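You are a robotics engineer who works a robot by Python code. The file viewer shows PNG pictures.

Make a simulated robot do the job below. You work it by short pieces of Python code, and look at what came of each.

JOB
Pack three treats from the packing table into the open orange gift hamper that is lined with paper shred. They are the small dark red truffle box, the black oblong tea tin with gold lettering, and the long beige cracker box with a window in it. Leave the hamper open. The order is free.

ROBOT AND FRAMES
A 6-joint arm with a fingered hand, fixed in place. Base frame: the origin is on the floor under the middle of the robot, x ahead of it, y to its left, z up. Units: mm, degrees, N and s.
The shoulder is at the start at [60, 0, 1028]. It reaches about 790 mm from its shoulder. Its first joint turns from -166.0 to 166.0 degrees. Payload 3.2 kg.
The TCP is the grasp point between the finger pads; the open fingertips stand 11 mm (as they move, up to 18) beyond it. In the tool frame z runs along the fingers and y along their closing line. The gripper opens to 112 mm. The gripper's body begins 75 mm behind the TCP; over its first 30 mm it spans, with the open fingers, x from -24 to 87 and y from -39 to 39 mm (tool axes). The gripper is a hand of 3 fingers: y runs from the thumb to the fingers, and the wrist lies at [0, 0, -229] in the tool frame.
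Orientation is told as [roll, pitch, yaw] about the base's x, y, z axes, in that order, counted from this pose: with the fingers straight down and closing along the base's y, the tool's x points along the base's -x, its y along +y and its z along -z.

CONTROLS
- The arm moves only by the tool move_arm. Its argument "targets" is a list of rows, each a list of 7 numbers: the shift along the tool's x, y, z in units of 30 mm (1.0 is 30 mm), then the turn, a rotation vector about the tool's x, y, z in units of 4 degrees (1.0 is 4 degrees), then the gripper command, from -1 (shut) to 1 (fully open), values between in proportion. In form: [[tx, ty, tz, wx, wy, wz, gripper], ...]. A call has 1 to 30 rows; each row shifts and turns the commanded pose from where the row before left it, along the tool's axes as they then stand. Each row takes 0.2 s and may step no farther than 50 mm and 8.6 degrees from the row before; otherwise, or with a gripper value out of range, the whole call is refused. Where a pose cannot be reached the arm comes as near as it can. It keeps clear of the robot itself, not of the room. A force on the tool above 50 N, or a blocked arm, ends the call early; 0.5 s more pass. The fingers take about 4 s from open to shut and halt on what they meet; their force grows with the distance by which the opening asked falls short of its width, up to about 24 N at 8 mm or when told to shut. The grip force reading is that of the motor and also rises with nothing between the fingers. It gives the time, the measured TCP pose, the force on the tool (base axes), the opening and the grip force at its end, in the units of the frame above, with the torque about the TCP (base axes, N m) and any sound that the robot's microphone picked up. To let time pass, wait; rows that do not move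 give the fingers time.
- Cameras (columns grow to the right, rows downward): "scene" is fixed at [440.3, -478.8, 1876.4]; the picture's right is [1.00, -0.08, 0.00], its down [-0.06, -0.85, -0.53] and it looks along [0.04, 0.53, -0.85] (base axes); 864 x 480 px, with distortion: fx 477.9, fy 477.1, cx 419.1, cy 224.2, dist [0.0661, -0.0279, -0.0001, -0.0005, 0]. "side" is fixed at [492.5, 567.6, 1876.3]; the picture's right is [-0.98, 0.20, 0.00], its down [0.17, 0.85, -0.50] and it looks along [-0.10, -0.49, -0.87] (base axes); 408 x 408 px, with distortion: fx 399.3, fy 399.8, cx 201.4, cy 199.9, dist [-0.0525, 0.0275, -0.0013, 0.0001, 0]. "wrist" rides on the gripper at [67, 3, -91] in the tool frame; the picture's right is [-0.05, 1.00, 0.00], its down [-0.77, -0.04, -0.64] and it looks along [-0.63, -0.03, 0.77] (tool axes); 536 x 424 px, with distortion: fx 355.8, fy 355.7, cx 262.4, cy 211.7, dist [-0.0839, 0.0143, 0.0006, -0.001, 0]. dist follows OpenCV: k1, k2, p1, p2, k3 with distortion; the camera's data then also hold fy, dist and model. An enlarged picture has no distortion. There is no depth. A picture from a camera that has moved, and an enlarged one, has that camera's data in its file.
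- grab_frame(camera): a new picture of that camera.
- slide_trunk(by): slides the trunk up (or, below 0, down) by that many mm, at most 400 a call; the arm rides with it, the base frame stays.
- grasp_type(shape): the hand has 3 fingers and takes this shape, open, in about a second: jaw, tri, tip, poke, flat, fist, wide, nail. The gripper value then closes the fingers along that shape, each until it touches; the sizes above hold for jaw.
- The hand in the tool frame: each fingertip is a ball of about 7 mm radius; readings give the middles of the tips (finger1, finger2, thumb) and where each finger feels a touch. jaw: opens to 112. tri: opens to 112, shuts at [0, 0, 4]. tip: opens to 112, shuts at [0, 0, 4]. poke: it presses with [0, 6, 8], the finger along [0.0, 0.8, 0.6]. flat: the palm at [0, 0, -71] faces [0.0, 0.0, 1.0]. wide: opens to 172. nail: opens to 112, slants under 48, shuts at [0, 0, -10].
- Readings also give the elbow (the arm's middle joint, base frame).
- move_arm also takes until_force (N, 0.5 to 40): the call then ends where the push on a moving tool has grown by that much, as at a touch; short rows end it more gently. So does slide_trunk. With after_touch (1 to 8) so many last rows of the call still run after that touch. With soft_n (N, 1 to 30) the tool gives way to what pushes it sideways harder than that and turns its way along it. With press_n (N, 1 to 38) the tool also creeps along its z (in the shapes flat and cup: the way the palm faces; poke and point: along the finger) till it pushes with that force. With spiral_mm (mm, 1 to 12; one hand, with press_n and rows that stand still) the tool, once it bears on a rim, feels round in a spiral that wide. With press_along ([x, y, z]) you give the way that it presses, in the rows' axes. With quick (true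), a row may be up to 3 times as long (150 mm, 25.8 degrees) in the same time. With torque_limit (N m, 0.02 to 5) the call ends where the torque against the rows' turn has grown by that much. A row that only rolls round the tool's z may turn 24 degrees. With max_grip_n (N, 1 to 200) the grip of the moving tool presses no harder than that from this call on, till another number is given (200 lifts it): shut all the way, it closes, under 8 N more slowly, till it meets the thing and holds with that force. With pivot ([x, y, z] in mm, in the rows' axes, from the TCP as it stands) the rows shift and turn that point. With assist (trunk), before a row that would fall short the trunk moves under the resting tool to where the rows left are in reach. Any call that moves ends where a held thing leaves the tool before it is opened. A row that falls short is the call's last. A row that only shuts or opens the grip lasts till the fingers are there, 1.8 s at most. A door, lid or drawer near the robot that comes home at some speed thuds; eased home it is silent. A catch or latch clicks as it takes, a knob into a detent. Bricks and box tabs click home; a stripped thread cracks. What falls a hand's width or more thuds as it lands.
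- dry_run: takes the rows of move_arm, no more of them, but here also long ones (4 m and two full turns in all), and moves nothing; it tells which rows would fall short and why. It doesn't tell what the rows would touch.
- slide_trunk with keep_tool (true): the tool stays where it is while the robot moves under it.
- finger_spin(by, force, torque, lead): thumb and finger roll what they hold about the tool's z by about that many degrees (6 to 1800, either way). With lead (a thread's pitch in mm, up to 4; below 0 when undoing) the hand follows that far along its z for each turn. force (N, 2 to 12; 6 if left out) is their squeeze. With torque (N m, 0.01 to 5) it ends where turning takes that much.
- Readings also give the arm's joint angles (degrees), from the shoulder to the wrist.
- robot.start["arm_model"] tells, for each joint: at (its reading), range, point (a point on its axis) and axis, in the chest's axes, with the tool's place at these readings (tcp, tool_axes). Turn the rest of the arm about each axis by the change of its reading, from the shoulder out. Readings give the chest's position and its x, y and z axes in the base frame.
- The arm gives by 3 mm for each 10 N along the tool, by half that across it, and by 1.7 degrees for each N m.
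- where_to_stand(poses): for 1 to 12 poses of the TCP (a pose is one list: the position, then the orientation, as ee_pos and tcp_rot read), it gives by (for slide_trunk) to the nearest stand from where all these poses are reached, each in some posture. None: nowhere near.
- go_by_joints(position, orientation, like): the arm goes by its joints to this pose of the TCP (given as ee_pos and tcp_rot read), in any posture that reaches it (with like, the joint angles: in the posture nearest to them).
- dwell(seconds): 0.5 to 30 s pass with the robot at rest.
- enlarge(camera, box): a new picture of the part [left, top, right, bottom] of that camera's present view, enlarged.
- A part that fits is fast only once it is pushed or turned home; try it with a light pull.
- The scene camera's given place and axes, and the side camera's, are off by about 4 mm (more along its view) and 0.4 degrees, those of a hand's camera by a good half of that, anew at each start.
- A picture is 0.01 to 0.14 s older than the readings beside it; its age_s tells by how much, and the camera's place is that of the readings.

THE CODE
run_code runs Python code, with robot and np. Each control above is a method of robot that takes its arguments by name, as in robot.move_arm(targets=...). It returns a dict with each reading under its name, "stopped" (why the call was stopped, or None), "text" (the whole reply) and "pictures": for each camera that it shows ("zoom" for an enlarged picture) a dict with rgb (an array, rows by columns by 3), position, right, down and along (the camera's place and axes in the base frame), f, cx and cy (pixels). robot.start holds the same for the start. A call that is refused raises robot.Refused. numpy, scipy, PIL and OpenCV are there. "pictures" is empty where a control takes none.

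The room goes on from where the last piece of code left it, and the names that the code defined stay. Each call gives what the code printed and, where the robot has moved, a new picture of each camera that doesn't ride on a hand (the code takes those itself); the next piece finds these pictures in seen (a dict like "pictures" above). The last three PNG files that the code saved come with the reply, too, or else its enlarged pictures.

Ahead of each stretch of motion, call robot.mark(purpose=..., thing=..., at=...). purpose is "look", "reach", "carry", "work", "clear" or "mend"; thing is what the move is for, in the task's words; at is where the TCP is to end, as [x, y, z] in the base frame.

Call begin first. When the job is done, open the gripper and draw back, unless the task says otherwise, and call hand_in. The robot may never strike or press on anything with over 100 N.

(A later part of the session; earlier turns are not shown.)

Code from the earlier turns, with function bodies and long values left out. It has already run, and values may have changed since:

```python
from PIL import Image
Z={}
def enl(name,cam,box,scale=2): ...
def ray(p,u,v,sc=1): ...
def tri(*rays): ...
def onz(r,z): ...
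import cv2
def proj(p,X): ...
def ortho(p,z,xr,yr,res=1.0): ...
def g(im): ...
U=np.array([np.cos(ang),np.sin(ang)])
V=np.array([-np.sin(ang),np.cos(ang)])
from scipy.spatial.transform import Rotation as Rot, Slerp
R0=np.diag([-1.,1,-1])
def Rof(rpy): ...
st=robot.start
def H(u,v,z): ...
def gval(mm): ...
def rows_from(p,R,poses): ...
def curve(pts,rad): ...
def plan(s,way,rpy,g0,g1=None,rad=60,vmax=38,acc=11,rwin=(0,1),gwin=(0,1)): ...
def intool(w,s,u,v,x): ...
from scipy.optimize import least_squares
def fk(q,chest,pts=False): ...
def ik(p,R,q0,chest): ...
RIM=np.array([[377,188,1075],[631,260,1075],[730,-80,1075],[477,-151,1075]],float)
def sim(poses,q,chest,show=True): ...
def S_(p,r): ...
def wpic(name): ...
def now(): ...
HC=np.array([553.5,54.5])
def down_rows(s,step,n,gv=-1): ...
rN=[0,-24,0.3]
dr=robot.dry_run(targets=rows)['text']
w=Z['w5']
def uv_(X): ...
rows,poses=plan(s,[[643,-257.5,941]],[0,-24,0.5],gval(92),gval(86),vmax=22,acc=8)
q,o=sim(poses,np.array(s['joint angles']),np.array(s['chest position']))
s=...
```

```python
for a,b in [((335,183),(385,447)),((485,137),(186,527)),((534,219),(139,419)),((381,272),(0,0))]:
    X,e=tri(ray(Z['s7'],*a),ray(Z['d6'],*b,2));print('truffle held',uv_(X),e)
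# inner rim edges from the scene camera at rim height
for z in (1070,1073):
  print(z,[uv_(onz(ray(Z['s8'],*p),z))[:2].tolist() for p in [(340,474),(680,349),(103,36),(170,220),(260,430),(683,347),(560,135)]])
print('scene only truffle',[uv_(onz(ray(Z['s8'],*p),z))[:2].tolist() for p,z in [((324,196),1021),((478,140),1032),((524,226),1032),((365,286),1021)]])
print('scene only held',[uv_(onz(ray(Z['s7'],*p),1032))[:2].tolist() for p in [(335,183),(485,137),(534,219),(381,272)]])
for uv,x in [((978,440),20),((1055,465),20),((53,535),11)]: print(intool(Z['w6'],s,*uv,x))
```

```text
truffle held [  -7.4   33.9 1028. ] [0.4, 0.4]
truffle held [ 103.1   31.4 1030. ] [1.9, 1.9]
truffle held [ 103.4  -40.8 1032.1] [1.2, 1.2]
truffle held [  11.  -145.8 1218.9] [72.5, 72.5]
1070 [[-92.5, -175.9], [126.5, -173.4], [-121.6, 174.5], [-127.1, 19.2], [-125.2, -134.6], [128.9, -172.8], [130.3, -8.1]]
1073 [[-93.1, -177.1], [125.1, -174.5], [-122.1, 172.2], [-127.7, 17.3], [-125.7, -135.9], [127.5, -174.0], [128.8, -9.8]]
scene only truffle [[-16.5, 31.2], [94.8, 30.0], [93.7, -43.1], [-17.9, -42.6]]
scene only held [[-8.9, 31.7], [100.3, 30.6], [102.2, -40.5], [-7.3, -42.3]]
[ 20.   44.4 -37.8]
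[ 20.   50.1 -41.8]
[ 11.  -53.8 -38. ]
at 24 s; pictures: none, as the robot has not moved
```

```python
w=Z['w0'];Rt=Rof(st['tcp_rot']);p0=np.array(st['ee_pos'])
wt={'position':Rt.T@(w['position']-p0),'right':Rt.T@w['right'],'down':Rt.T@w['down'],'along':Rt.T@w['along'],'f':w['f'],'fy':w['fy'],'cx':w['cx'],'cy':w['cy'],'dist':w['dist']}
print(wt)
im=cv2.resize(Z['w5']['rgb'],None,fx=2,fy=2,interpolation=cv2.INTER_CUBIC)
im=np.clip(255*(im/255.)**.65,0,255).astype(np.uint8)
def sph(c,r):
    c=np.array(c,float);d=c-wt['position'];d/=np.linalg.norm(d);a=np.cross(d,[1,0,0]);a/=np.linalg.norm(a);b=np.cross(d,a)
    t=np.linspace(0,6.283,40)[:,None];return c+r*(a*np.cos(t)+b*np.sin(t))
def disc(c,r):
    t=np.linspace(0,6.283,40)[:,None];return np.array(c)+r*(np.array([0,1,0])*np.cos(t)+np.array([0,0,1])*np.sin(t))
for P_ in [sph([9.7,53.3,4],7),sph([-10.2,52.9,3.9],7),sph([-.3,-54.7,3.2],7)]:
    cv2.polylines(im,[(proj(wt,P_)*2+.5).astype(np.int32)],True,(0,255,0),1)
def it(u,v,x):
    o,d=ray(wt,u,v,2);return (o+d*(x-o[0])/d[0]).round(1)
for uv,x,r in [((1011,452),17.5,7.3),((932,307),16.5,6.5),((20,545),9,9.5),((112,398),7,7)]:
    c=it(*uv,x);print(c);cv2.polylines(im,[(proj(wt,disc(c,r))*2+.5).astype(np.int32)],True,(255,255,0),1)
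print(it(978,440,17.5),it(53,535,9),it(990,442,17.5),it(25,545,9))
Image.fromarray(im).save('cal.png')
```

```text
{'position': array([ 65.99057243,   2.24106262, -89.82712279]), 'right': array([-0.04676199,  0.99888411,  0.0003066 ]), 'down': array([-0.7707903 , -0.03574855, -0.63607668]), 'along': array([-0.63536127, -0.02993313,  0.77157146]), 'f': 355.8, 'fy': 355.7, 'cx': 262.4, 'cy': 211.7, 'dist': array([-0.0839,  0.0143,  0.0006, -0.001 ,  0.    ])}
[ 17.5  49.3 -38.2]
[16.5 54.9 -8. ]
[  9.  -57.7 -38.9]
[  7.  -61.4  -8.7]
[ 17.5  46.8 -36.2] [  9.  -54.4 -37.5] [ 17.5  47.9 -36.5] [  9.  -57.1 -38.9]
at 24 s; pictures: cal.png
```

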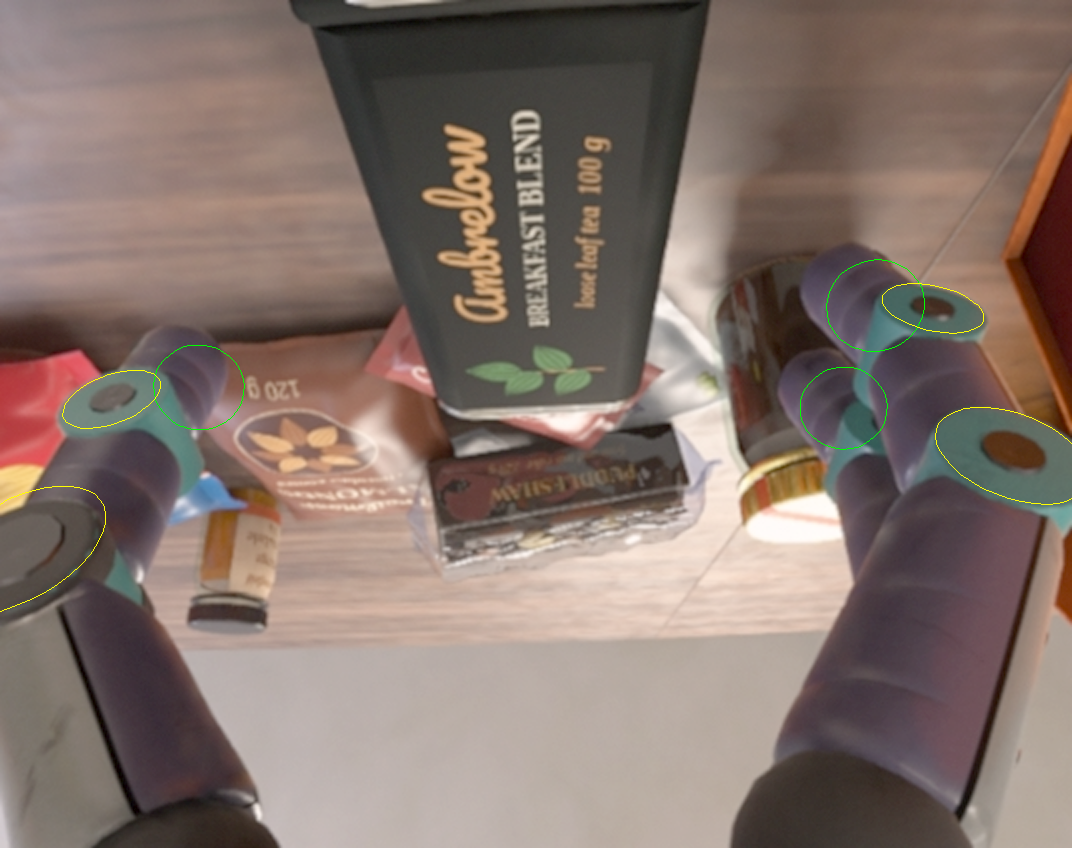

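```python
tgt=H(22,-102,992)
rH=[0,-24,16.2]
rows,poses=plan(s,[[585,-250,1150],H(18,-102,1150),H(22,-102,1055)],rH,-1,rad=[60,45],rwin=(.3,.8),vmax=34,acc=10)
q,o=sim(poses,np.array(s['joint angles']),np.array(s['chest position']));print(o[:,:3].round().tolist())
assert o[:,10].max()<.5 and o[:,6].min()>22
dr=robot.dry_run(targets=rows)['text'];print(dr);assert dr.startswith('every')
robot.mark(purpose='carry',thing='black oblong tea tin',at=[float(x) for x in tgt.round()])
s=robot.move_arm(targets=rows);print(s['text']);print(uv_(s['ee_pos']))
wpic('w7');enl('s10','scene',[380,200,578,310]);enl('d8','side',[55,110,185,240])
```

```text
n 18 elbow min 33 j6 max 93 j7 min -150 err 0.0 rimdist 118 maxstep 8.0
[[642.0, -257.0, 946.0], [637.0, -257.0, 961.0], [631.0, -256.0, 985.0], [622.0, -255.0, 1017.0], [613.0, -254.0, 1048.0], [604.0, -253.0, 1080.0], [596.0, -249.0, 1111.0], [590.0, -233.0, 1138.0], [588.0, -202.0, 1149.0], [590.0, -170.0, 1150.0], [593.0, -137.0, 1150.0], [595.0, -104.0, 1150.0], [597.0, -72.0, 1149.0], [600.0, -45.0, 1133.0], [601.0, -38.0, 1101.0], [602.0, -37.0, 1076.0], [603.0, -37.0, 1061.0], [603.0, -37.0, 1055.0]]
every row is in reach
fingertips at the last pose, as now bent (base frame): [[586.0, -5.0, 1048.0], [603.0, 1.0, 1056.0], [614.0, -72.0, 1053.0]]
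time_s: 28.3
ee_pos: [605.9, -39.8, 1055.7]
tcp_rot: [0.4, -23.9, 16.2]
wrist_force: [0.8, 0.0, -2.1]
moment: [-0.02, -0.01, 0.03]
opening: 58.0
gripper_force: 15.8
shape: jaw
fingertips: [[10.4, 36.9, 3.4], [-9.9, 37.7, 4.2], [0.5, -34.9, 3.3]]
touch: [[9.8, 33.7, 4.3], [-9.6, 32.8, 3.5], [-0.5, -30.7, 3.7]]
joint angles: [8.3, 36.5, 0.0, 73.1, -2.1, 57.5, -136.7]
elbow: [262.6, -30.2, 1319.7]
joints allow a turn about the tool's z of: [310.0, -30.0]
trunk travel left (down, up): [-586.0, 4.0]
chest position: [0.9, 0.1, 1102.4]
chest axes: [[1.0, 0.0, -0.0001], [0.0, 1.0, 0.0], [0.0001, 0.0, 1.0]]
[  23.8 -105.2 1055.7]
s10 (480, 864, 3) 2085.7 172.6 105.7
d8 (408, 408, 3) 1241.7 459.1 281.7
at 28 s; pictures: scene, side, w7.png, s10.png, d8.png
```

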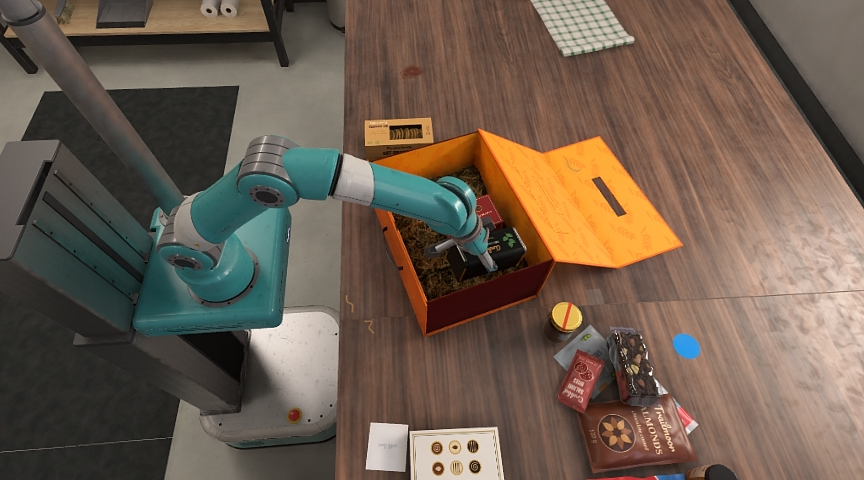

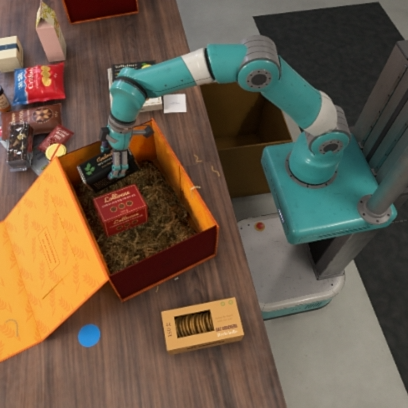

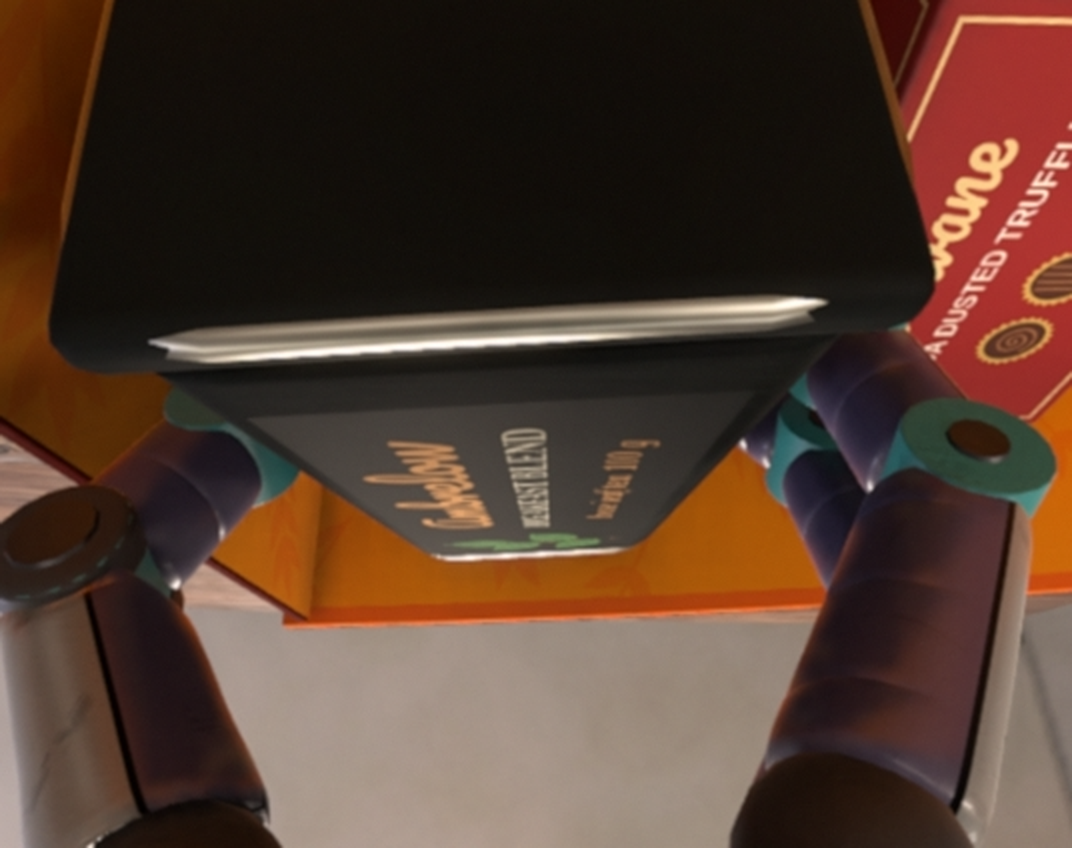

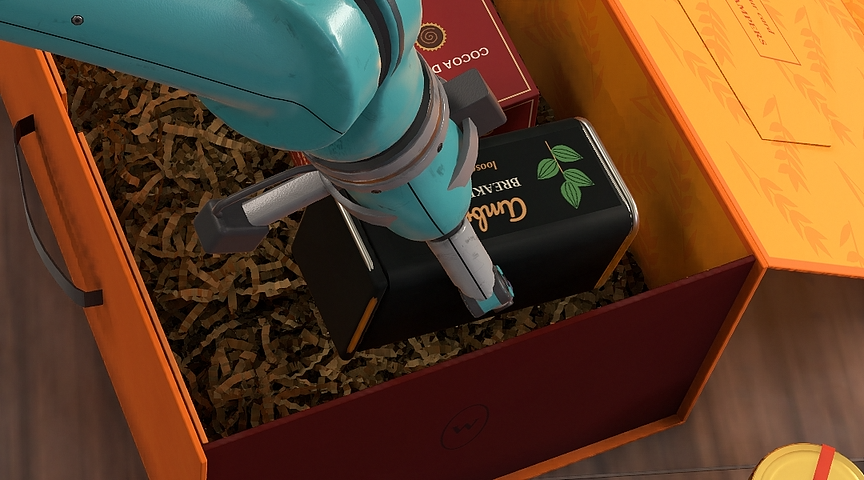

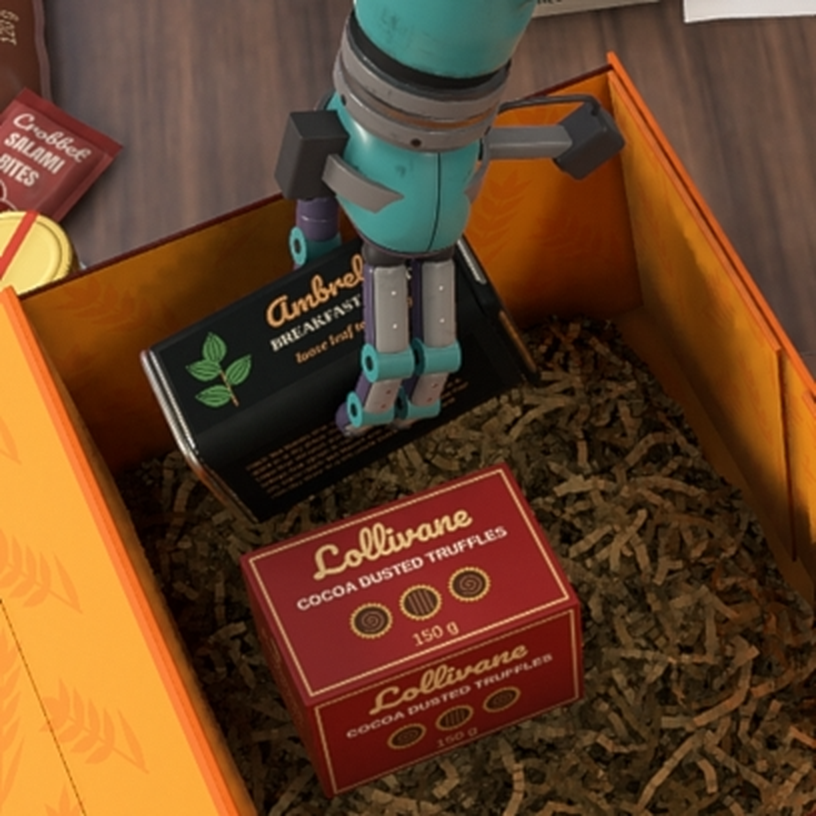

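```python
w=Z['w7']
Rw=np.array([w['right'],w['down'],w['along']]).T@np.array([wt['right'],wt['down'],wt['along']]);pw=w['position']-Rw@wt['position']
print('tcp from camera data',uv_(pw),Rot.from_matrix(Rw@R0).as_euler('xyz',degrees=True).round(1))
for a,b,c in [((545,141),(238,406),None),((575,209),(214,331),None),((523,208),(272,312),(470,525))]:
    r=[ray(Z['s10'],*a),ray(Z['d8'],*b,2)]
    print('tin',uv_(tri(*r)[0]),tri(*r)[1])
# tin pose by PnP from the wrist picture
obj=np.array([[600.7,-256.1,967],[663.5,-255.4,967],[685.5,-238.3,967],[683,-275,967],[578.2,-235.5,968],[578.8,-279.5,968]])
for nm,px in [('w6',[(509,408),(527,582),(621,607),(441,609),(826,209),(104,251)]),('w7',[(524,430),(531,530),(600,537),(453,544),(826,302),(150,342)])]:
    c=np.array([645,-257.5,934.])
    f=lambda x:((proj(Z[nm],Rot.from_euler('xyz',x[3:],degrees=True).apply(obj-c)+x[:3])*2+.5)-np.array(px)).ravel()
    x0=np.r_[c,0,0,0] if nm=='w6' else np.r_[pw-[0,0,6],0,10,16]
    r=least_squares(f,x0);print(nm,r.x.round(1),uv_(r.x[:3]),np.abs(r.fun).max().round(1))
print('wall inner edge (wrist)',[uv_(onz(ray(w,*p,2),1070))[:2].tolist() for p in [(0,415),(95,479),(220,557),(306,617)]])
print('truffle edge (wrist)',uv_(onz(ray(w,905,105,2),1023)),uv_(onz(ray(w,962,18,2),1021)))
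kn=lambda y,x=0:uv_(pw+Rw@np.array([x,y,-37]))
print('knuckles in wrist-camera terms',kn(-64),kn(54))
print('thumb knuckle (scene)',uv_(onz(ray(Z['s10'],492,316),1087)),'wall',uv_(onz(ray(Z['s10'],500,341),1070)))
print('finger knuckle (side)',uv_(onz(ray(Z['d8'],369,362,2),1097)),'truffle',uv_(onz(ray(Z['d8'],400,500,2),1026)))
```

```text
tcp from camera data [  21.7 -104.  1054.9] [  0.3 -23.9  16.3]
tin [  70.7  -88.  1069.1] [1.6, 1.6]
tin [  66.9 -125.  1070.7] [1.6, 1.6]
tin [  43.7 -118.9 1076.1] [1.6, 1.6]
w6 [ 645.  -261.4  932.8   -0.5   -0.9   -0. ] [  -0.8 -328.9  932.8] 10.8
w7 [ 605.7  -42.1 1040.4   -1.2    8.9   15.3] [  23.  -107.4 1040.4] 15.6
wall inner edge (wrist) [[-2.8, -169.2], [18.0, -169.2], [59.3, -167.8], [118.0, -169.2]]
truffle edge (wrist) [  -2.6  -45.9 1023. ] [ -15.6  -42.5 1021. ]
knuckles in wrist-camera terms [   6.9 -168.2 1088.4] [   6.7  -50.2 1089. ]
thumb knuckle (scene) [   3.2 -165.7 1087. ] wall [   7.1 -170.7 1070. ]
finger knuckle (side) [  21.6  -64.1 1097. ] truffle [  29.2  -47.7 1026. ]
at 28 s; pictures: none, as the robot has not moved
```

```python
def line_rows(p,R,pts,step,gv):
    poses=[];a=np.array(p,float)
    for b in pts:
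        n=int(np.ceil(np.linalg.norm(b-a)/step))
        for k in range(1,n+1): poses.append((a+(b-a)*k/n,R,gv))
        a=b
    return rows_from(np.array(p,float),R,poses)
rows=line_rows(pw,Rw,[H(24,-102,1046),H(28,-102,1012),H(18,-102,993),H(17,-102,980)],5,-1)
s=robot.move_arm(targets=rows,until_force=3.5);print(s['text']);print(uv_(s['ee_pos']))
wpic('w8');enl('s11','scene',[380,200,578,310]);enl('d9','side',[55,110,185,240])
```

```text
time_s: 32.0
ee_pos: [599.9, -38.0, 995.9]
tcp_rot: [0.2, -24.1, 16.2]
wrist_force: [-1.0, -0.1, 1.2]
moment: [0.02, -0.08, 0.02]
opening: 57.9
gripper_force: 15.5
shape: jaw
fingertips: [[10.0, 37.2, 4.1], [-10.3, 37.3, 4.1], [0.5, -34.9, 3.3]]
touch: [[10.1, 32.8, 4.9], [-10.7, 32.8, 4.1], [0.3, -30.0, 3.2]]
joint angles: [8.3, 39.4, 0.0, 81.5, 4.9, 44.4, -137.1]
elbow: [271.4, -28.8, 1310.9]
joints allow a turn about the tool's z of: [310.0, -30.0]
trunk travel left (down, up): [-586.0, 4.0]
chest position: [0.7, 0.2, 1102.4]
chest axes: [[1.0, 0.0, 0.0001], [0.0, 1.0, -0.0001], [-0.0001, 0.0001, 1.0]]
stopped in row 16: the force on the tool changed by as much as was asked; the commanded pose now lies on the row's line, as far along as the tool got
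[  18.6 -101.8  995.9]
s11 (480, 864, 3) 2085.7 172.6 105.7
d9 (408, 408, 3) 1241.7 459.1 281.7
at 32 s; pictures: scene, side, w8.png, s11.png, d9.png
```

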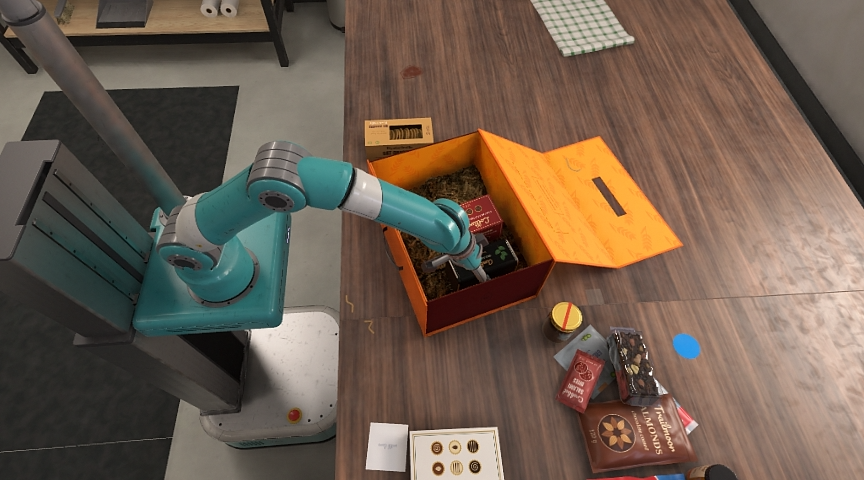

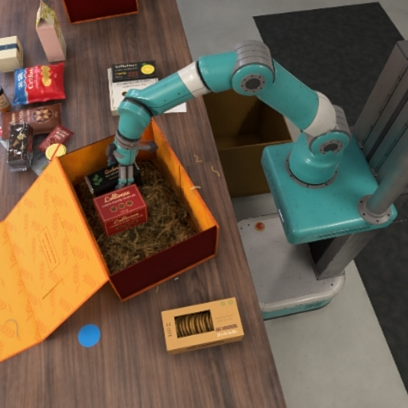

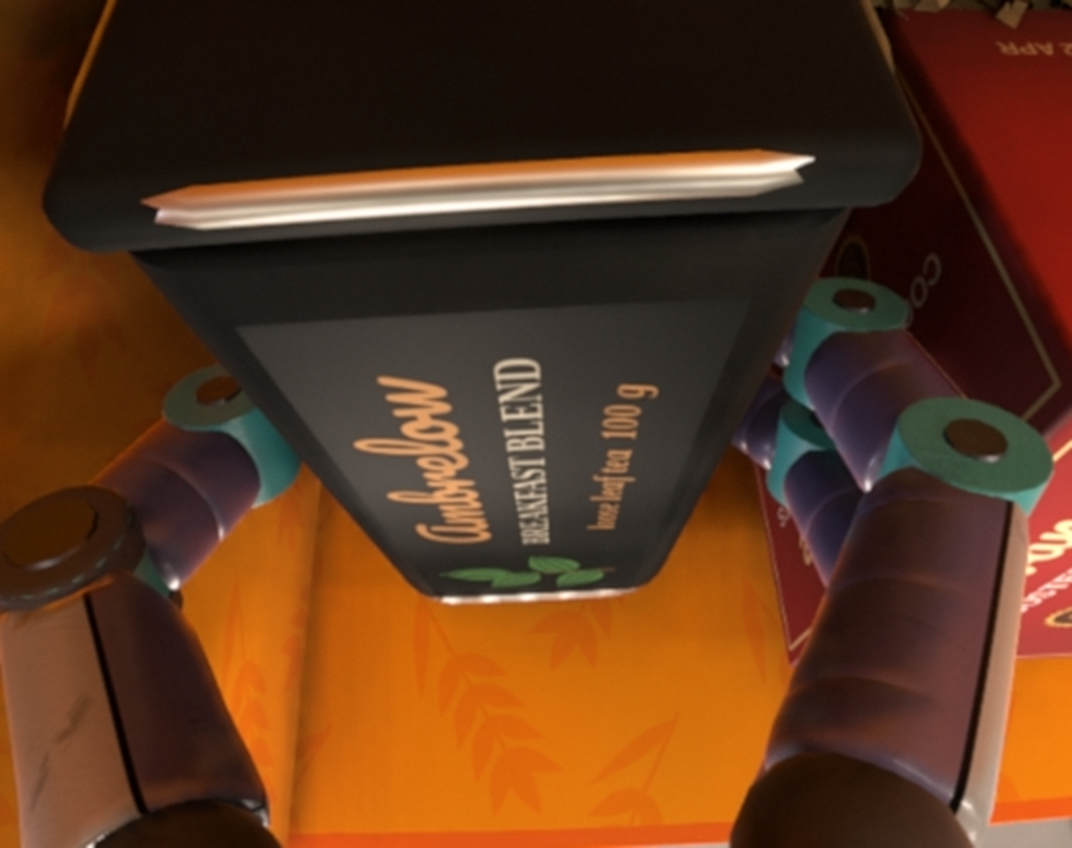

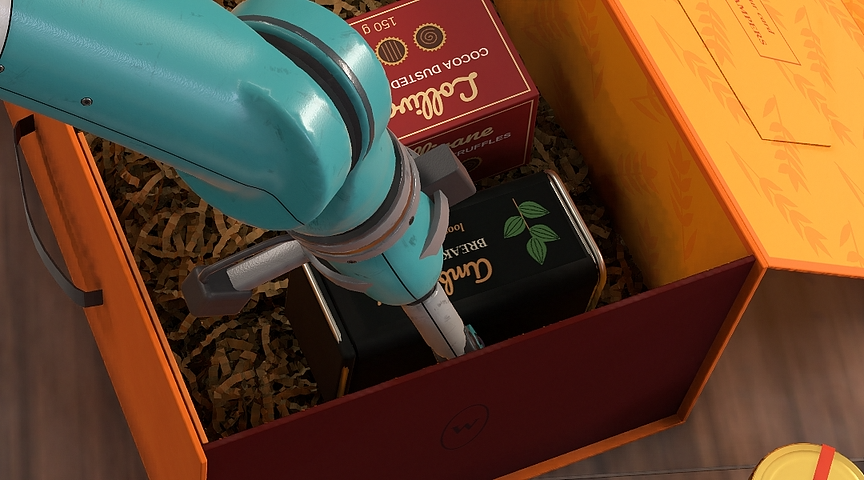

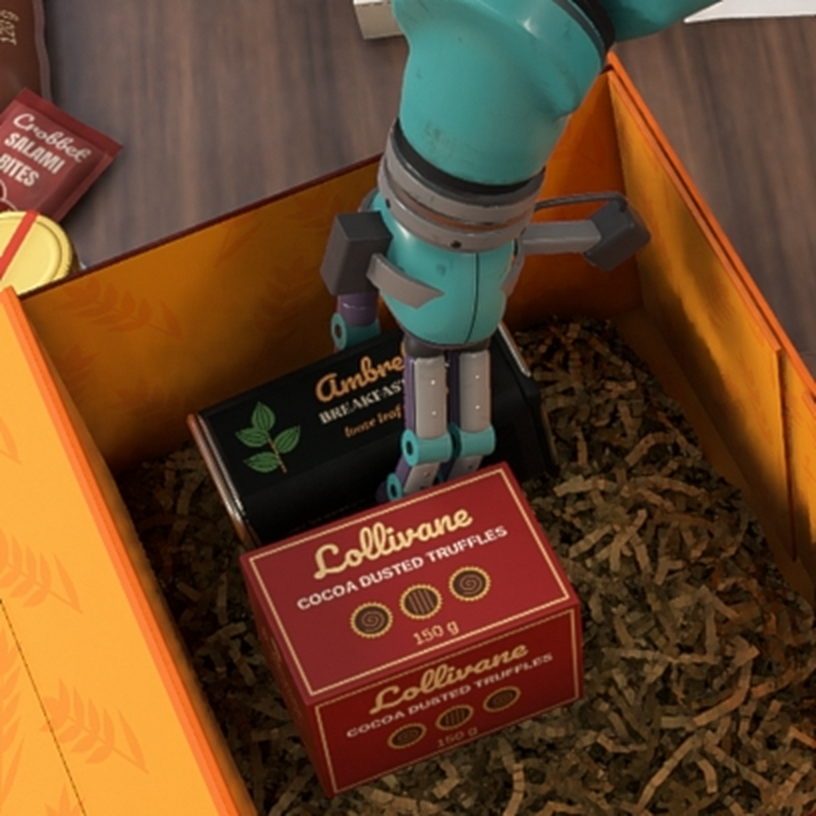

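```python
rC=[0,-7,-0.4]
rows,poses=plan(s,[H(20,-101,1135),[432,352,1125],[443,367,1012]],rC,gval(73),1,rad=[50,55],rwin=(.17,.85),gwin=(.2,.75))
q,o=sim(poses,np.array(s['joint angles']),np.array(s['chest position']));print(o[:,:3].round().tolist())
assert o[:,10].max()<.5 and o[:,6].min()>22
_,p2=plan(S_([450,367,946],rC),[[432,325,1150],H(-8,102,1150),H(-5,104,1055)],[0,-9,16.3],-1,rad=[50,45],rwin=(.3,.8));sim(p2,q,np.array(s['chest position']))
robot.mark(purpose='clear',thing='black oblong tea tin',at=[float(x) for x in s['ee_pos']])
s=robot.move_arm(targets=[[0,0,0,0,0,0,gval(73)]]);print(s['text'])
wpic('w9')
```

```text
n 21 elbow min 44 j6 max 107 j7 min -137 err 0.0 rimdist 104 maxstep 8.0
[[600.0, -38.0, 1002.0], [600.0, -38.0, 1019.0], [600.0, -38.0, 1046.0], [601.0, -37.0, 1082.0], [598.0, -30.0, 1116.0], [586.0, -2.0, 1133.0], [571.0, 31.0, 1133.0], [557.0, 64.0, 1132.0], [543.0, 97.0, 1132.0], [528.0, 130.0, 1131.0], [514.0, 163.0, 1130.0], [500.0, 196.0, 1129.0], [485.0, 229.0, 1128.0], [471.0, 262.0, 1127.0], [457.0, 295.0, 1126.0], [443.0, 328.0, 1121.0], [436.0, 352.0, 1096.0], [438.0, 360.0, 1061.0], [441.0, 364.0, 1035.0], [442.0, 366.0, 1018.0], [443.0, 367.0, 1012.0]]
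n 16 elbow min 47 j6 max 107 j7 min -115 err 0.0 rimdist 155 maxstep 9.0
time_s: 33.1
ee_pos: [599.9, -38.0, 995.5]
tcp_rot: [0.5, -23.9, 16.3]
wrist_force: [-0.4, 0.4, 0.3]
mean force: [-0.1, -0.02, 0.01]
moment: [0.01, 0.04, -0.04]
opening: 70.9
gripper_force: 0.0
shape: jaw
fingertips: [[10.2, 43.7, 4.2], [-10.3, 44.6, 4.5], [0.1, -43.8, 2.7]]
joint angles: [8.3, 39.5, 0.0, 81.3, 4.7, 44.6, -137.0]
elbow: [271.4, -30.0, 1308.6]
joints allow a turn about the tool's z of: [310.0, -30.0]
trunk travel left (down, up): [-586.0, 4.0]
chest position: [0.8, 0.2, 1102.4]
chest axes: [[1.0, 0.0, 0.0], [0.0, 1.0, -0.0001], [0.0, 0.0001, 1.0]]
at 33 s; pictures: scene, side, w9.png
```

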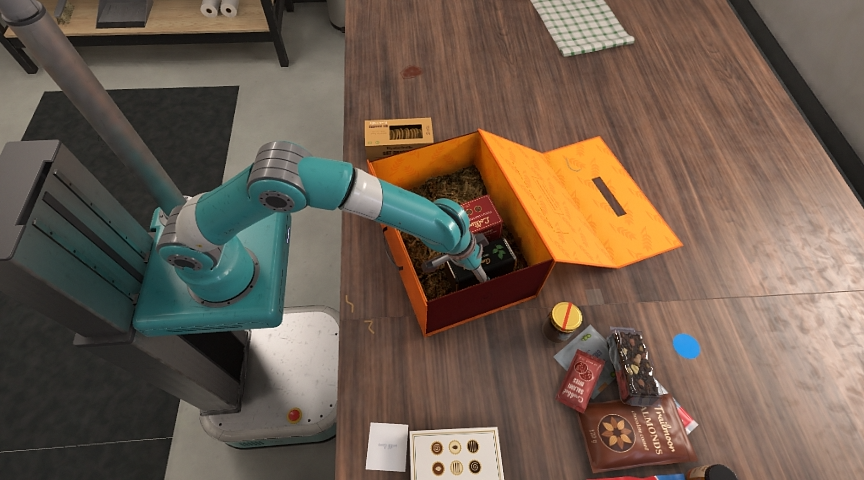

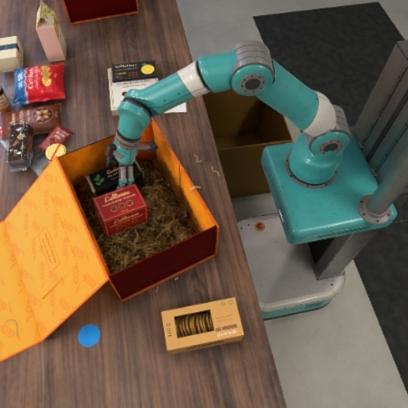

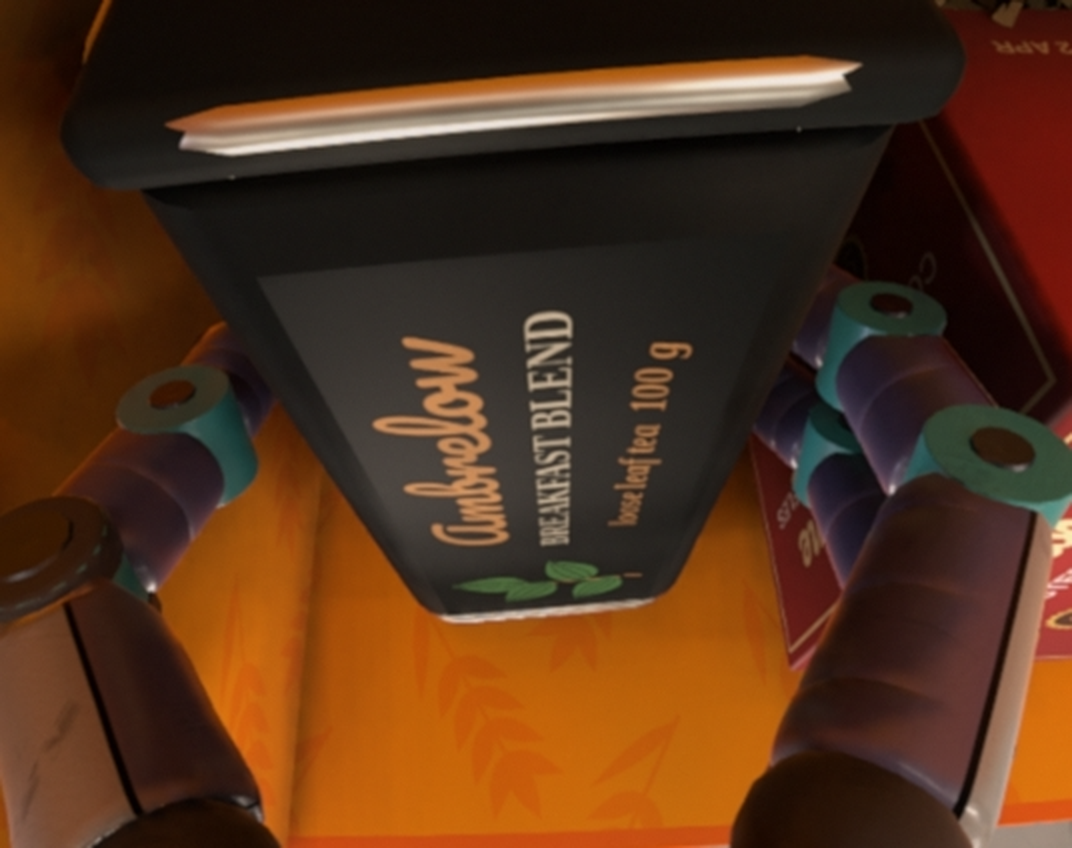

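```python
rows,poses=plan(s,[H(21,-99,1135),[432,352,1125],[443,367,1012]],rC,gval(73),1,rad=[50,55],rwin=(.17,.85),gwin=(.2,.75),acc=9)
dr=robot.dry_run(targets=rows)['text'];print(dr);assert dr.startswith('every')
robot.mark(purpose='reach',thing='long beige cracker box',at=[450,367,946])
s=robot.move_arm(targets=rows);print(s['text'])
wpic('w10');enl('s12','scene',[340,150,610,300]);enl('d10','side',[60,110,240,290])
```

```text
every row is in reach
fingertips at the last pose, as now bent (base frame): [[435.0, 411.0, 1004.0], [455.0, 412.0, 1007.0], [444.0, 324.0, 1007.0]]
time_s: 37.7
ee_pos: [443.6, 366.9, 1009.9]
tcp_rot: [-0.3, -7.1, -0.2]
wrist_force: [0.5, -0.3, 0.8]
moment: [-0.01, -0.05, 0.02]
opening: 111.1
gripper_force: 0.1
shape: jaw
fingertips: [[9.9, 63.4, 3.8], [-10.8, 62.8, 3.6], [-0.3, -64.7, 2.7]]
joint angles: [-46.0, 50.9, 0.0, 52.3, -30.6, 85.9, -67.2]
elbow: [234.7, 185.0, 1265.4]
joints allow a turn about the tool's z of: [240.0, -100.0]
trunk travel left (down, up): [-586.0, 4.0]
chest position: [0.8, 0.3, 1102.4]
chest axes: [[1.0, 0.0, 0.0], [0.0, 1.0, -0.0002], [0.0, 0.0002, 1.0]]
s12 (480, 864, 3) 1530.2 255.3 237.2
d10 (408, 408, 3) 897.8 320.7 203.3
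at 38 s; pictures: scene, side, w10.png, s12.png, d10.png
```

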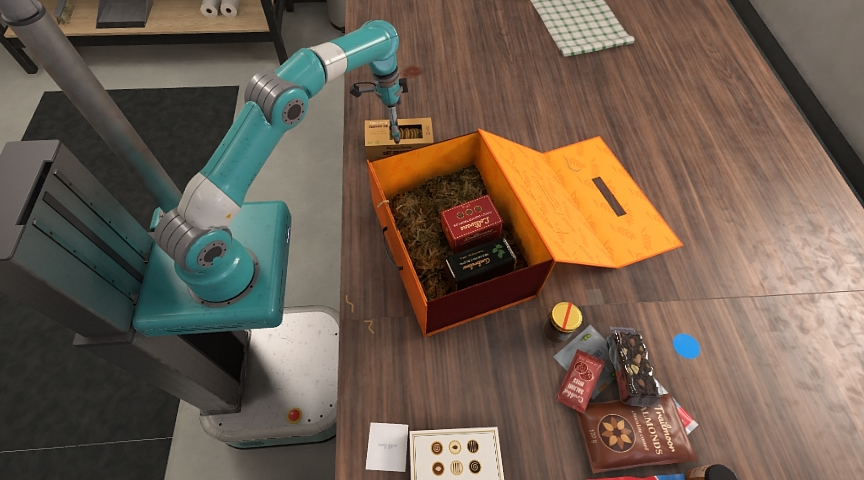

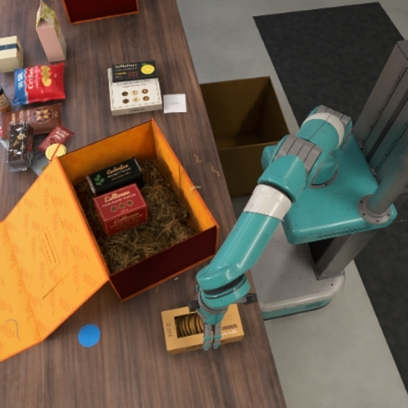

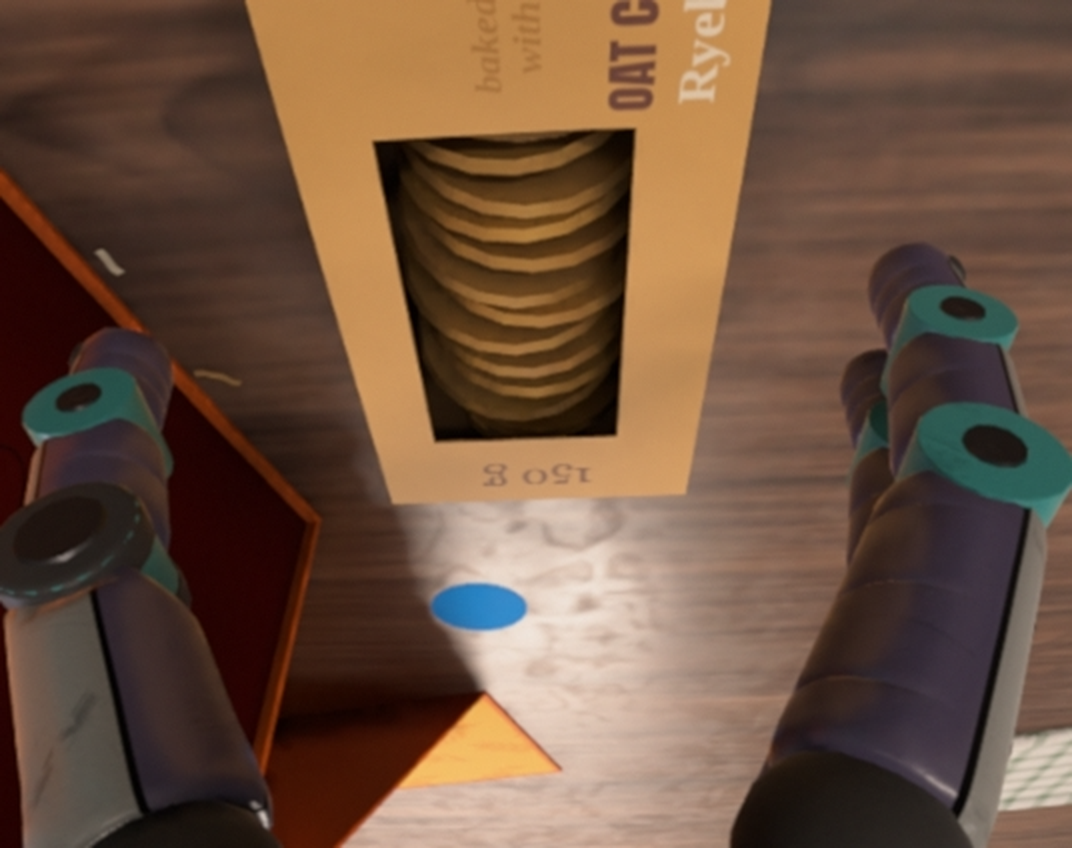

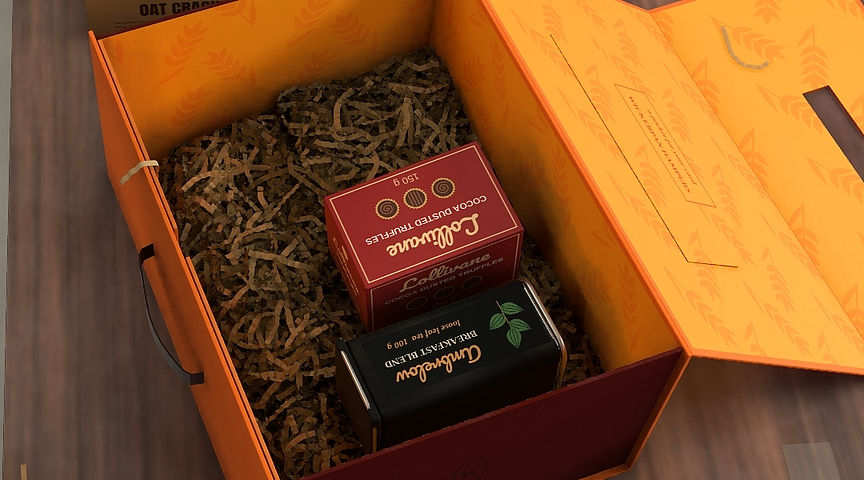

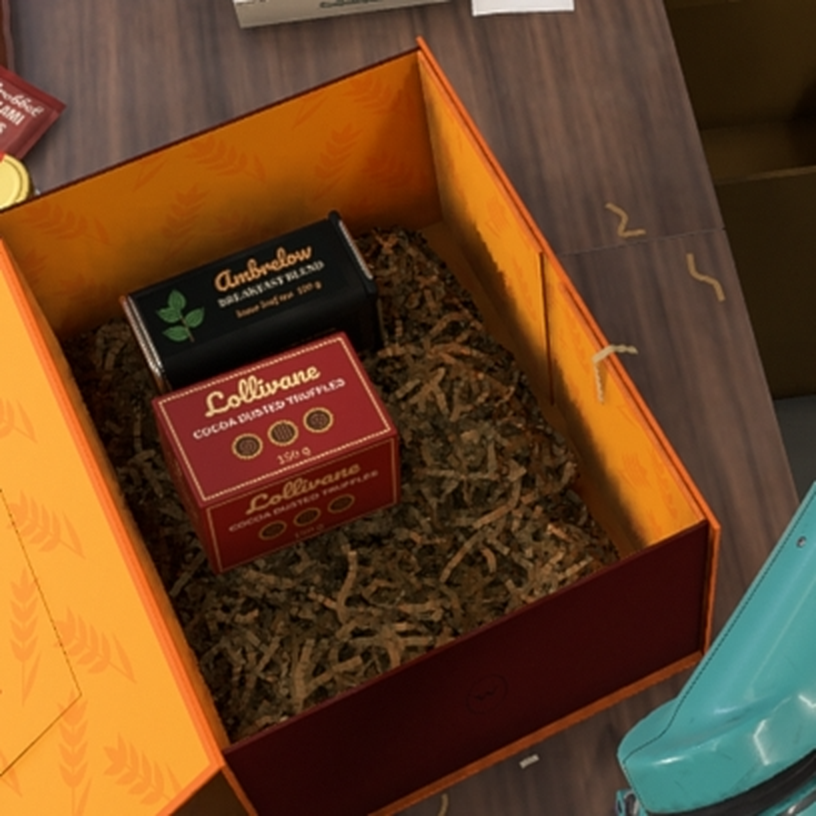

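```python
def tcp_of(w):
    Rw=np.array([w['right'],w['down'],w['along']]).T@np.array([wt['right'],wt['down'],wt['along']]);pw=w['position']-Rw@wt['position']
    return {'ee_pos':pw.tolist(),'tcp_rot':Rot.from_matrix(Rw@R0).as_euler('xyz',degrees=True).tolist()}
w=Z['w10'];sn=tcp_of(w);print(sn)
for a,b,c in [((647,100),(85,283),(686,493)),((669,300),(68,160),(392,504)),((312,164),(233,221),(635,129)),((317,278),(219,153),(373,142))]:
    r=[ray(Z['s3'],*a),ray(Z['d3'],*b),ray(w,*c,2)]
    X=tri(*r);print(tri(*r[:2])[0],X,onz(r[2],X[0][2]))
print('hamper bottom corner',tri(ray(w,320,520,2),ray(Z['d2'],362,760,2)),uv_(onz(ray(w,320,520,2),900)))
print('blue dot',tri(ray(w,478,606,2),ray(st['pictures']['side'],89,335.5)))
for a,b in [((323,197),(396,432)),((477,141),(202,507))]:
    X,e=tri(ray(Z['s12'],*a),ray(Z['d10'],*b,2));print('truffle',uv_(X),e)
print('wall inner',[uv_(onz(ray(Z['d10'],*p,2),1070))[:2].tolist() for p in [(226,749),(704,520)]],[uv_(onz(ray(Z['s3'],*p),1070))[:2].tolist() for p in [(170,457),(860,262)]])
```

```text
{'ee_pos': [442.515980582, 369.759658645, 1009.497658014], 'tcp_rot': [-0.36471582304266564, -6.991396473434135, -0.24935406954233597]}
[537.9 408.7 965.2] (array([537.4, 410.6, 961.4]), [1.9, 2.5, 2.6]) [534.1 411.7 961.4]
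[537.1 322.2 966. ] (array([536.7, 323.2, 962.5]), [2.1, 1.8, 2.0]) [533.6 324.4 962.5]
[428.1 388.1 966.1] (array([426.5, 389.4, 962.8]), [2.7, 2.0, 3.3]) [423.  390.1 962.8]
[427.8 339.  966.8] (array([426.3, 340.3, 963.1]), [2.6, 2.2, 3.3]) [422.8 341.5 963.1]
hamper bottom corner (array([631.6, 261.5, 895.9]), [1.3, 1.3]) [128.5 181.9 900. ]
blue dot (array([719.1, 327.5, 893.6]), [0.7, 0.7])
truffle [ -17.5   27.4 1025.9] [1.4, 1.4]
truffle [  92.7   27.1 1035.9] [0.5, 0.5]
wall inner [[127.7, 170.8], [-127.2, 169.5]] [[-122.6, 172.3], [78.6, 170.9]]
at 38 s; pictures: none, as the robot has not moved
```

```python
rows,poses=plan(sn,[[449.5,370,945]],rC,1,gval(106),vmax=22,acc=8)
s=robot.move_arm(targets=rows);print(s['text'])
if s['stopped'] is None and np.linalg.norm(s['wrist_force'])<4:
    s=robot.move_arm(targets=[[0,0,0,0,0,0,-1]],max_grip_n=17);print(s['text'])
wpic('w11')
```

```text
time_s: 39.4
ee_pos: [450.8, 367.9, 946.1]
tcp_rot: [0.1, -7.1, -0.9]
wrist_force: [-0.7, 0.8, 0.1]
moment: [0.02, -0.02, 0.0]
opening: 106.7
gripper_force: 0.1
shape: jaw
fingertips: [[10.0, 59.9, 5.1], [-9.7, 60.2, 4.2], [-0.5, -61.0, 2.8]]
joint angles: [-45.5, 55.4, 0.0, 57.4, -26.1, 73.4, -61.8]
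elbow: [242.2, 185.9, 1242.6]
joints allow a turn about the tool's z of: [230.0, -110.0]
trunk travel left (down, up): [-586.0, 4.0]
chest position: [0.7, 0.2, 1102.4]
chest axes: [[1.0, 0.0, 0.0001], [0.0, 1.0, -0.0001], [-0.0001, 0.0001, 1.0]]
time_s: 41.3
ee_pos: [450.9, 367.9, 946.2]
tcp_rot: [0.1, -7.1, -0.9]
wrist_force: [-0.5, -0.8, -1.0]
mean force: [-0.15, 0.01, 0.01]
moment: [0.05, 0.02, 0.04]
opening: 81.0
gripper_force: 16.9
shape: jaw
fingertips: [[9.6, 45.5, 4.3], [-10.2, 45.5, 5.6], [0.0, -47.0, 3.8]]
touch: [[10.1, 41.7, 5.2], [-9.2, 42.0, 5.0], [0.5, -42.4, 3.7]]
joint angles: [-45.5, 55.4, 0.0, 57.5, -26.0, 73.4, -61.8]
elbow: [242.2, 185.9, 1242.6]
joints allow a turn about the tool's z of: [230.0, -110.0]
trunk travel left (down, up): [-586.0, 4.0]
chest position: [0.8, 0.2, 1102.4]
chest axes: [[1.0, 0.0, 0.0], [0.0, 1.0, -0.0001], [0.0, 0.0001, 1.0]]
at 41 s; pictures: scene, side, w11.png
```

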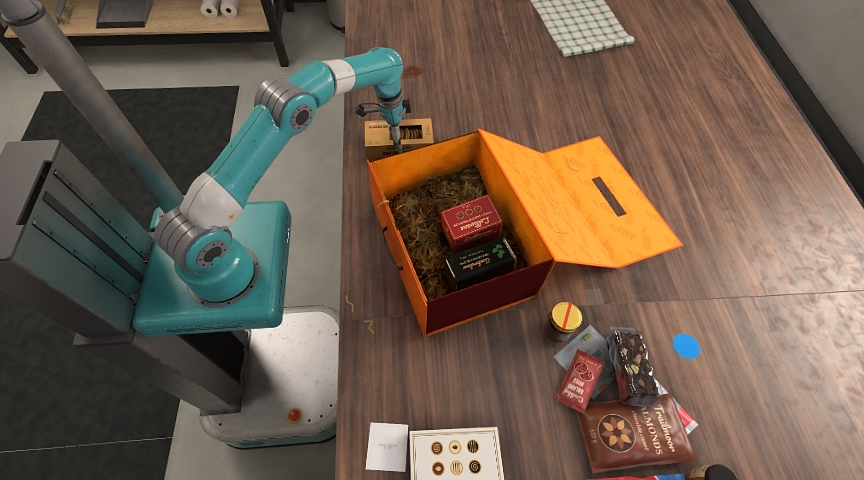

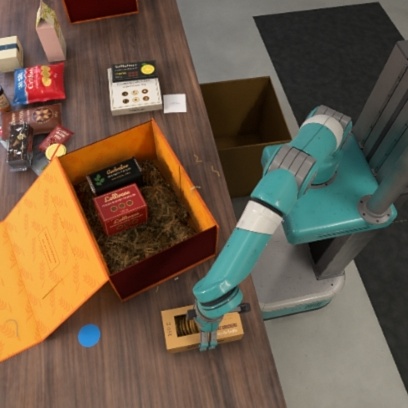

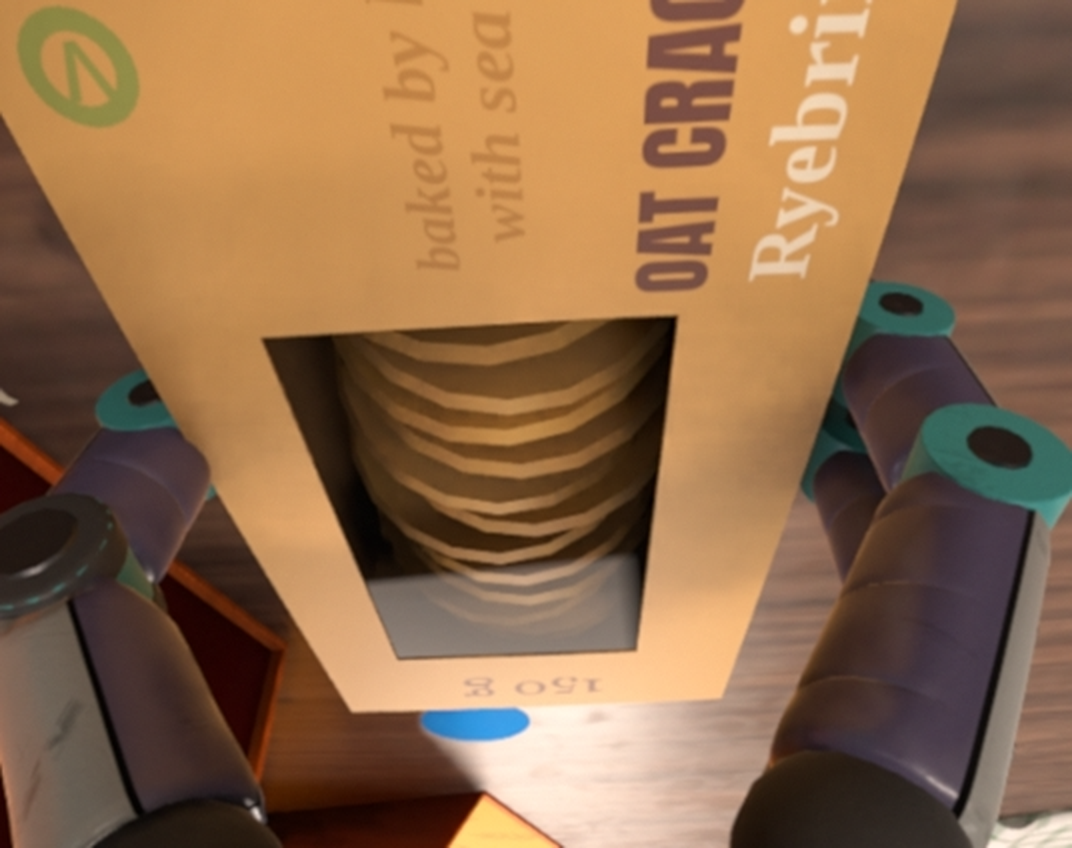

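```python
tgt=H(-5,104,995)
rH=[0,-9,16.3]
rows,poses=plan(s,[[440,335,1160],H(-8,104,1160),H(-5,104,1055)],rH,-1,rad=[55,45],rwin=(.3,.8),vmax=34,acc=10)
q,o=sim(poses,np.array(s['joint angles']),np.array(s['chest position']));print([uv_(p).round().tolist() for p in o[:,:3]])
assert o[:,10].max()<.5 and o[:,6].min()>22
dr=robot.dry_run(targets=rows)['text'];print(dr);assert dr.startswith('every')
robot.mark(purpose='carry',thing='long beige cracker box',at=[float(x) for x in tgt.round()])
s=robot.move_arm(targets=rows);print(s['text']);print(uv_(s['ee_pos']))
sn=tcp_of(wpic('w12'));print(uv_(sn['ee_pos']),sn);enl('s13','scene',[340,130,556,250]);enl('d11','side',[85,170,225,310])
```

```text
n 18 elbow min 35 j6 max 117 j7 min -116 err 0.0 rimdist 155 maxstep 9.0
[[-11.0, 329.0, 952.0], [-12.0, 327.0, 967.0], [-15.0, 324.0, 992.0], [-18.0, 319.0, 1024.0], [-21.0, 315.0, 1056.0], [-24.0, 311.0, 1089.0], [-26.0, 305.0, 1121.0], [-27.0, 288.0, 1148.0], [-25.0, 257.0, 1159.0], [-22.0, 225.0, 1160.0], [-18.0, 192.0, 1160.0], [-14.0, 160.0, 1160.0], [-11.0, 128.0, 1157.0], [-8.0, 106.0, 1134.0], [-6.0, 104.0, 1101.0], [-6.0, 104.0, 1076.0], [-5.0, 104.0, 1061.0], [-5.0, 104.0, 1055.0]]
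every row is in reach
fingertips at the last pose, as now bent (base frame): [[498.0, 195.0, 1048.0], [517.0, 201.0, 1051.0], [534.0, 109.0, 1050.0]]
time_s: 45.1
ee_pos: [520.1, 153.8, 1055.8]
tcp_rot: [0.1, -8.9, 16.3]
wrist_force: [0.3, 0.3, -1.2]
moment: [0.0, -0.03, 0.04]
opening: 80.1
gripper_force: 17.3
shape: jaw
fingertips: [[9.6, 45.5, 4.3], [-10.2, 45.5, 5.6], [0.0, -47.0, 3.8]]
touch: [[10.1, 41.9, 4.0], [-10.3, 40.6, 5.1], [0.3, -42.2, 4.0]]
joint angles: [-18.6, 33.3, 0.0, 75.2, -20.8, 73.6, -108.2]
elbow: [239.2, 60.5, 1330.3]
joints allow a turn about the tool's z of: [280.0, -60.0]
trunk travel left (down, up): [-586.0, 4.0]
chest position: [0.9, 0.2, 1102.4]
chest axes: [[1.0, 0.0, -0.0001], [0.0, 1.0, -0.0001], [0.0001, 0.0001, 1.0]]
[  -4.2  104.7 1055.8]
[  -5.4  106.  1054. ] {'ee_pos': [518.5884838329999, 154.749348884, 1053.988718071], 'tcp_rot': [0.1522742635877697, -8.84822336732453, 16.36898133952407]}
s13 (480, 864, 3) 1912.8 317.1 376.4
d11 (408, 408, 3) 1153.9 339.3 86.8
at 45 s; pictures: scene, side, w12.png, s13.png, d11.png
```

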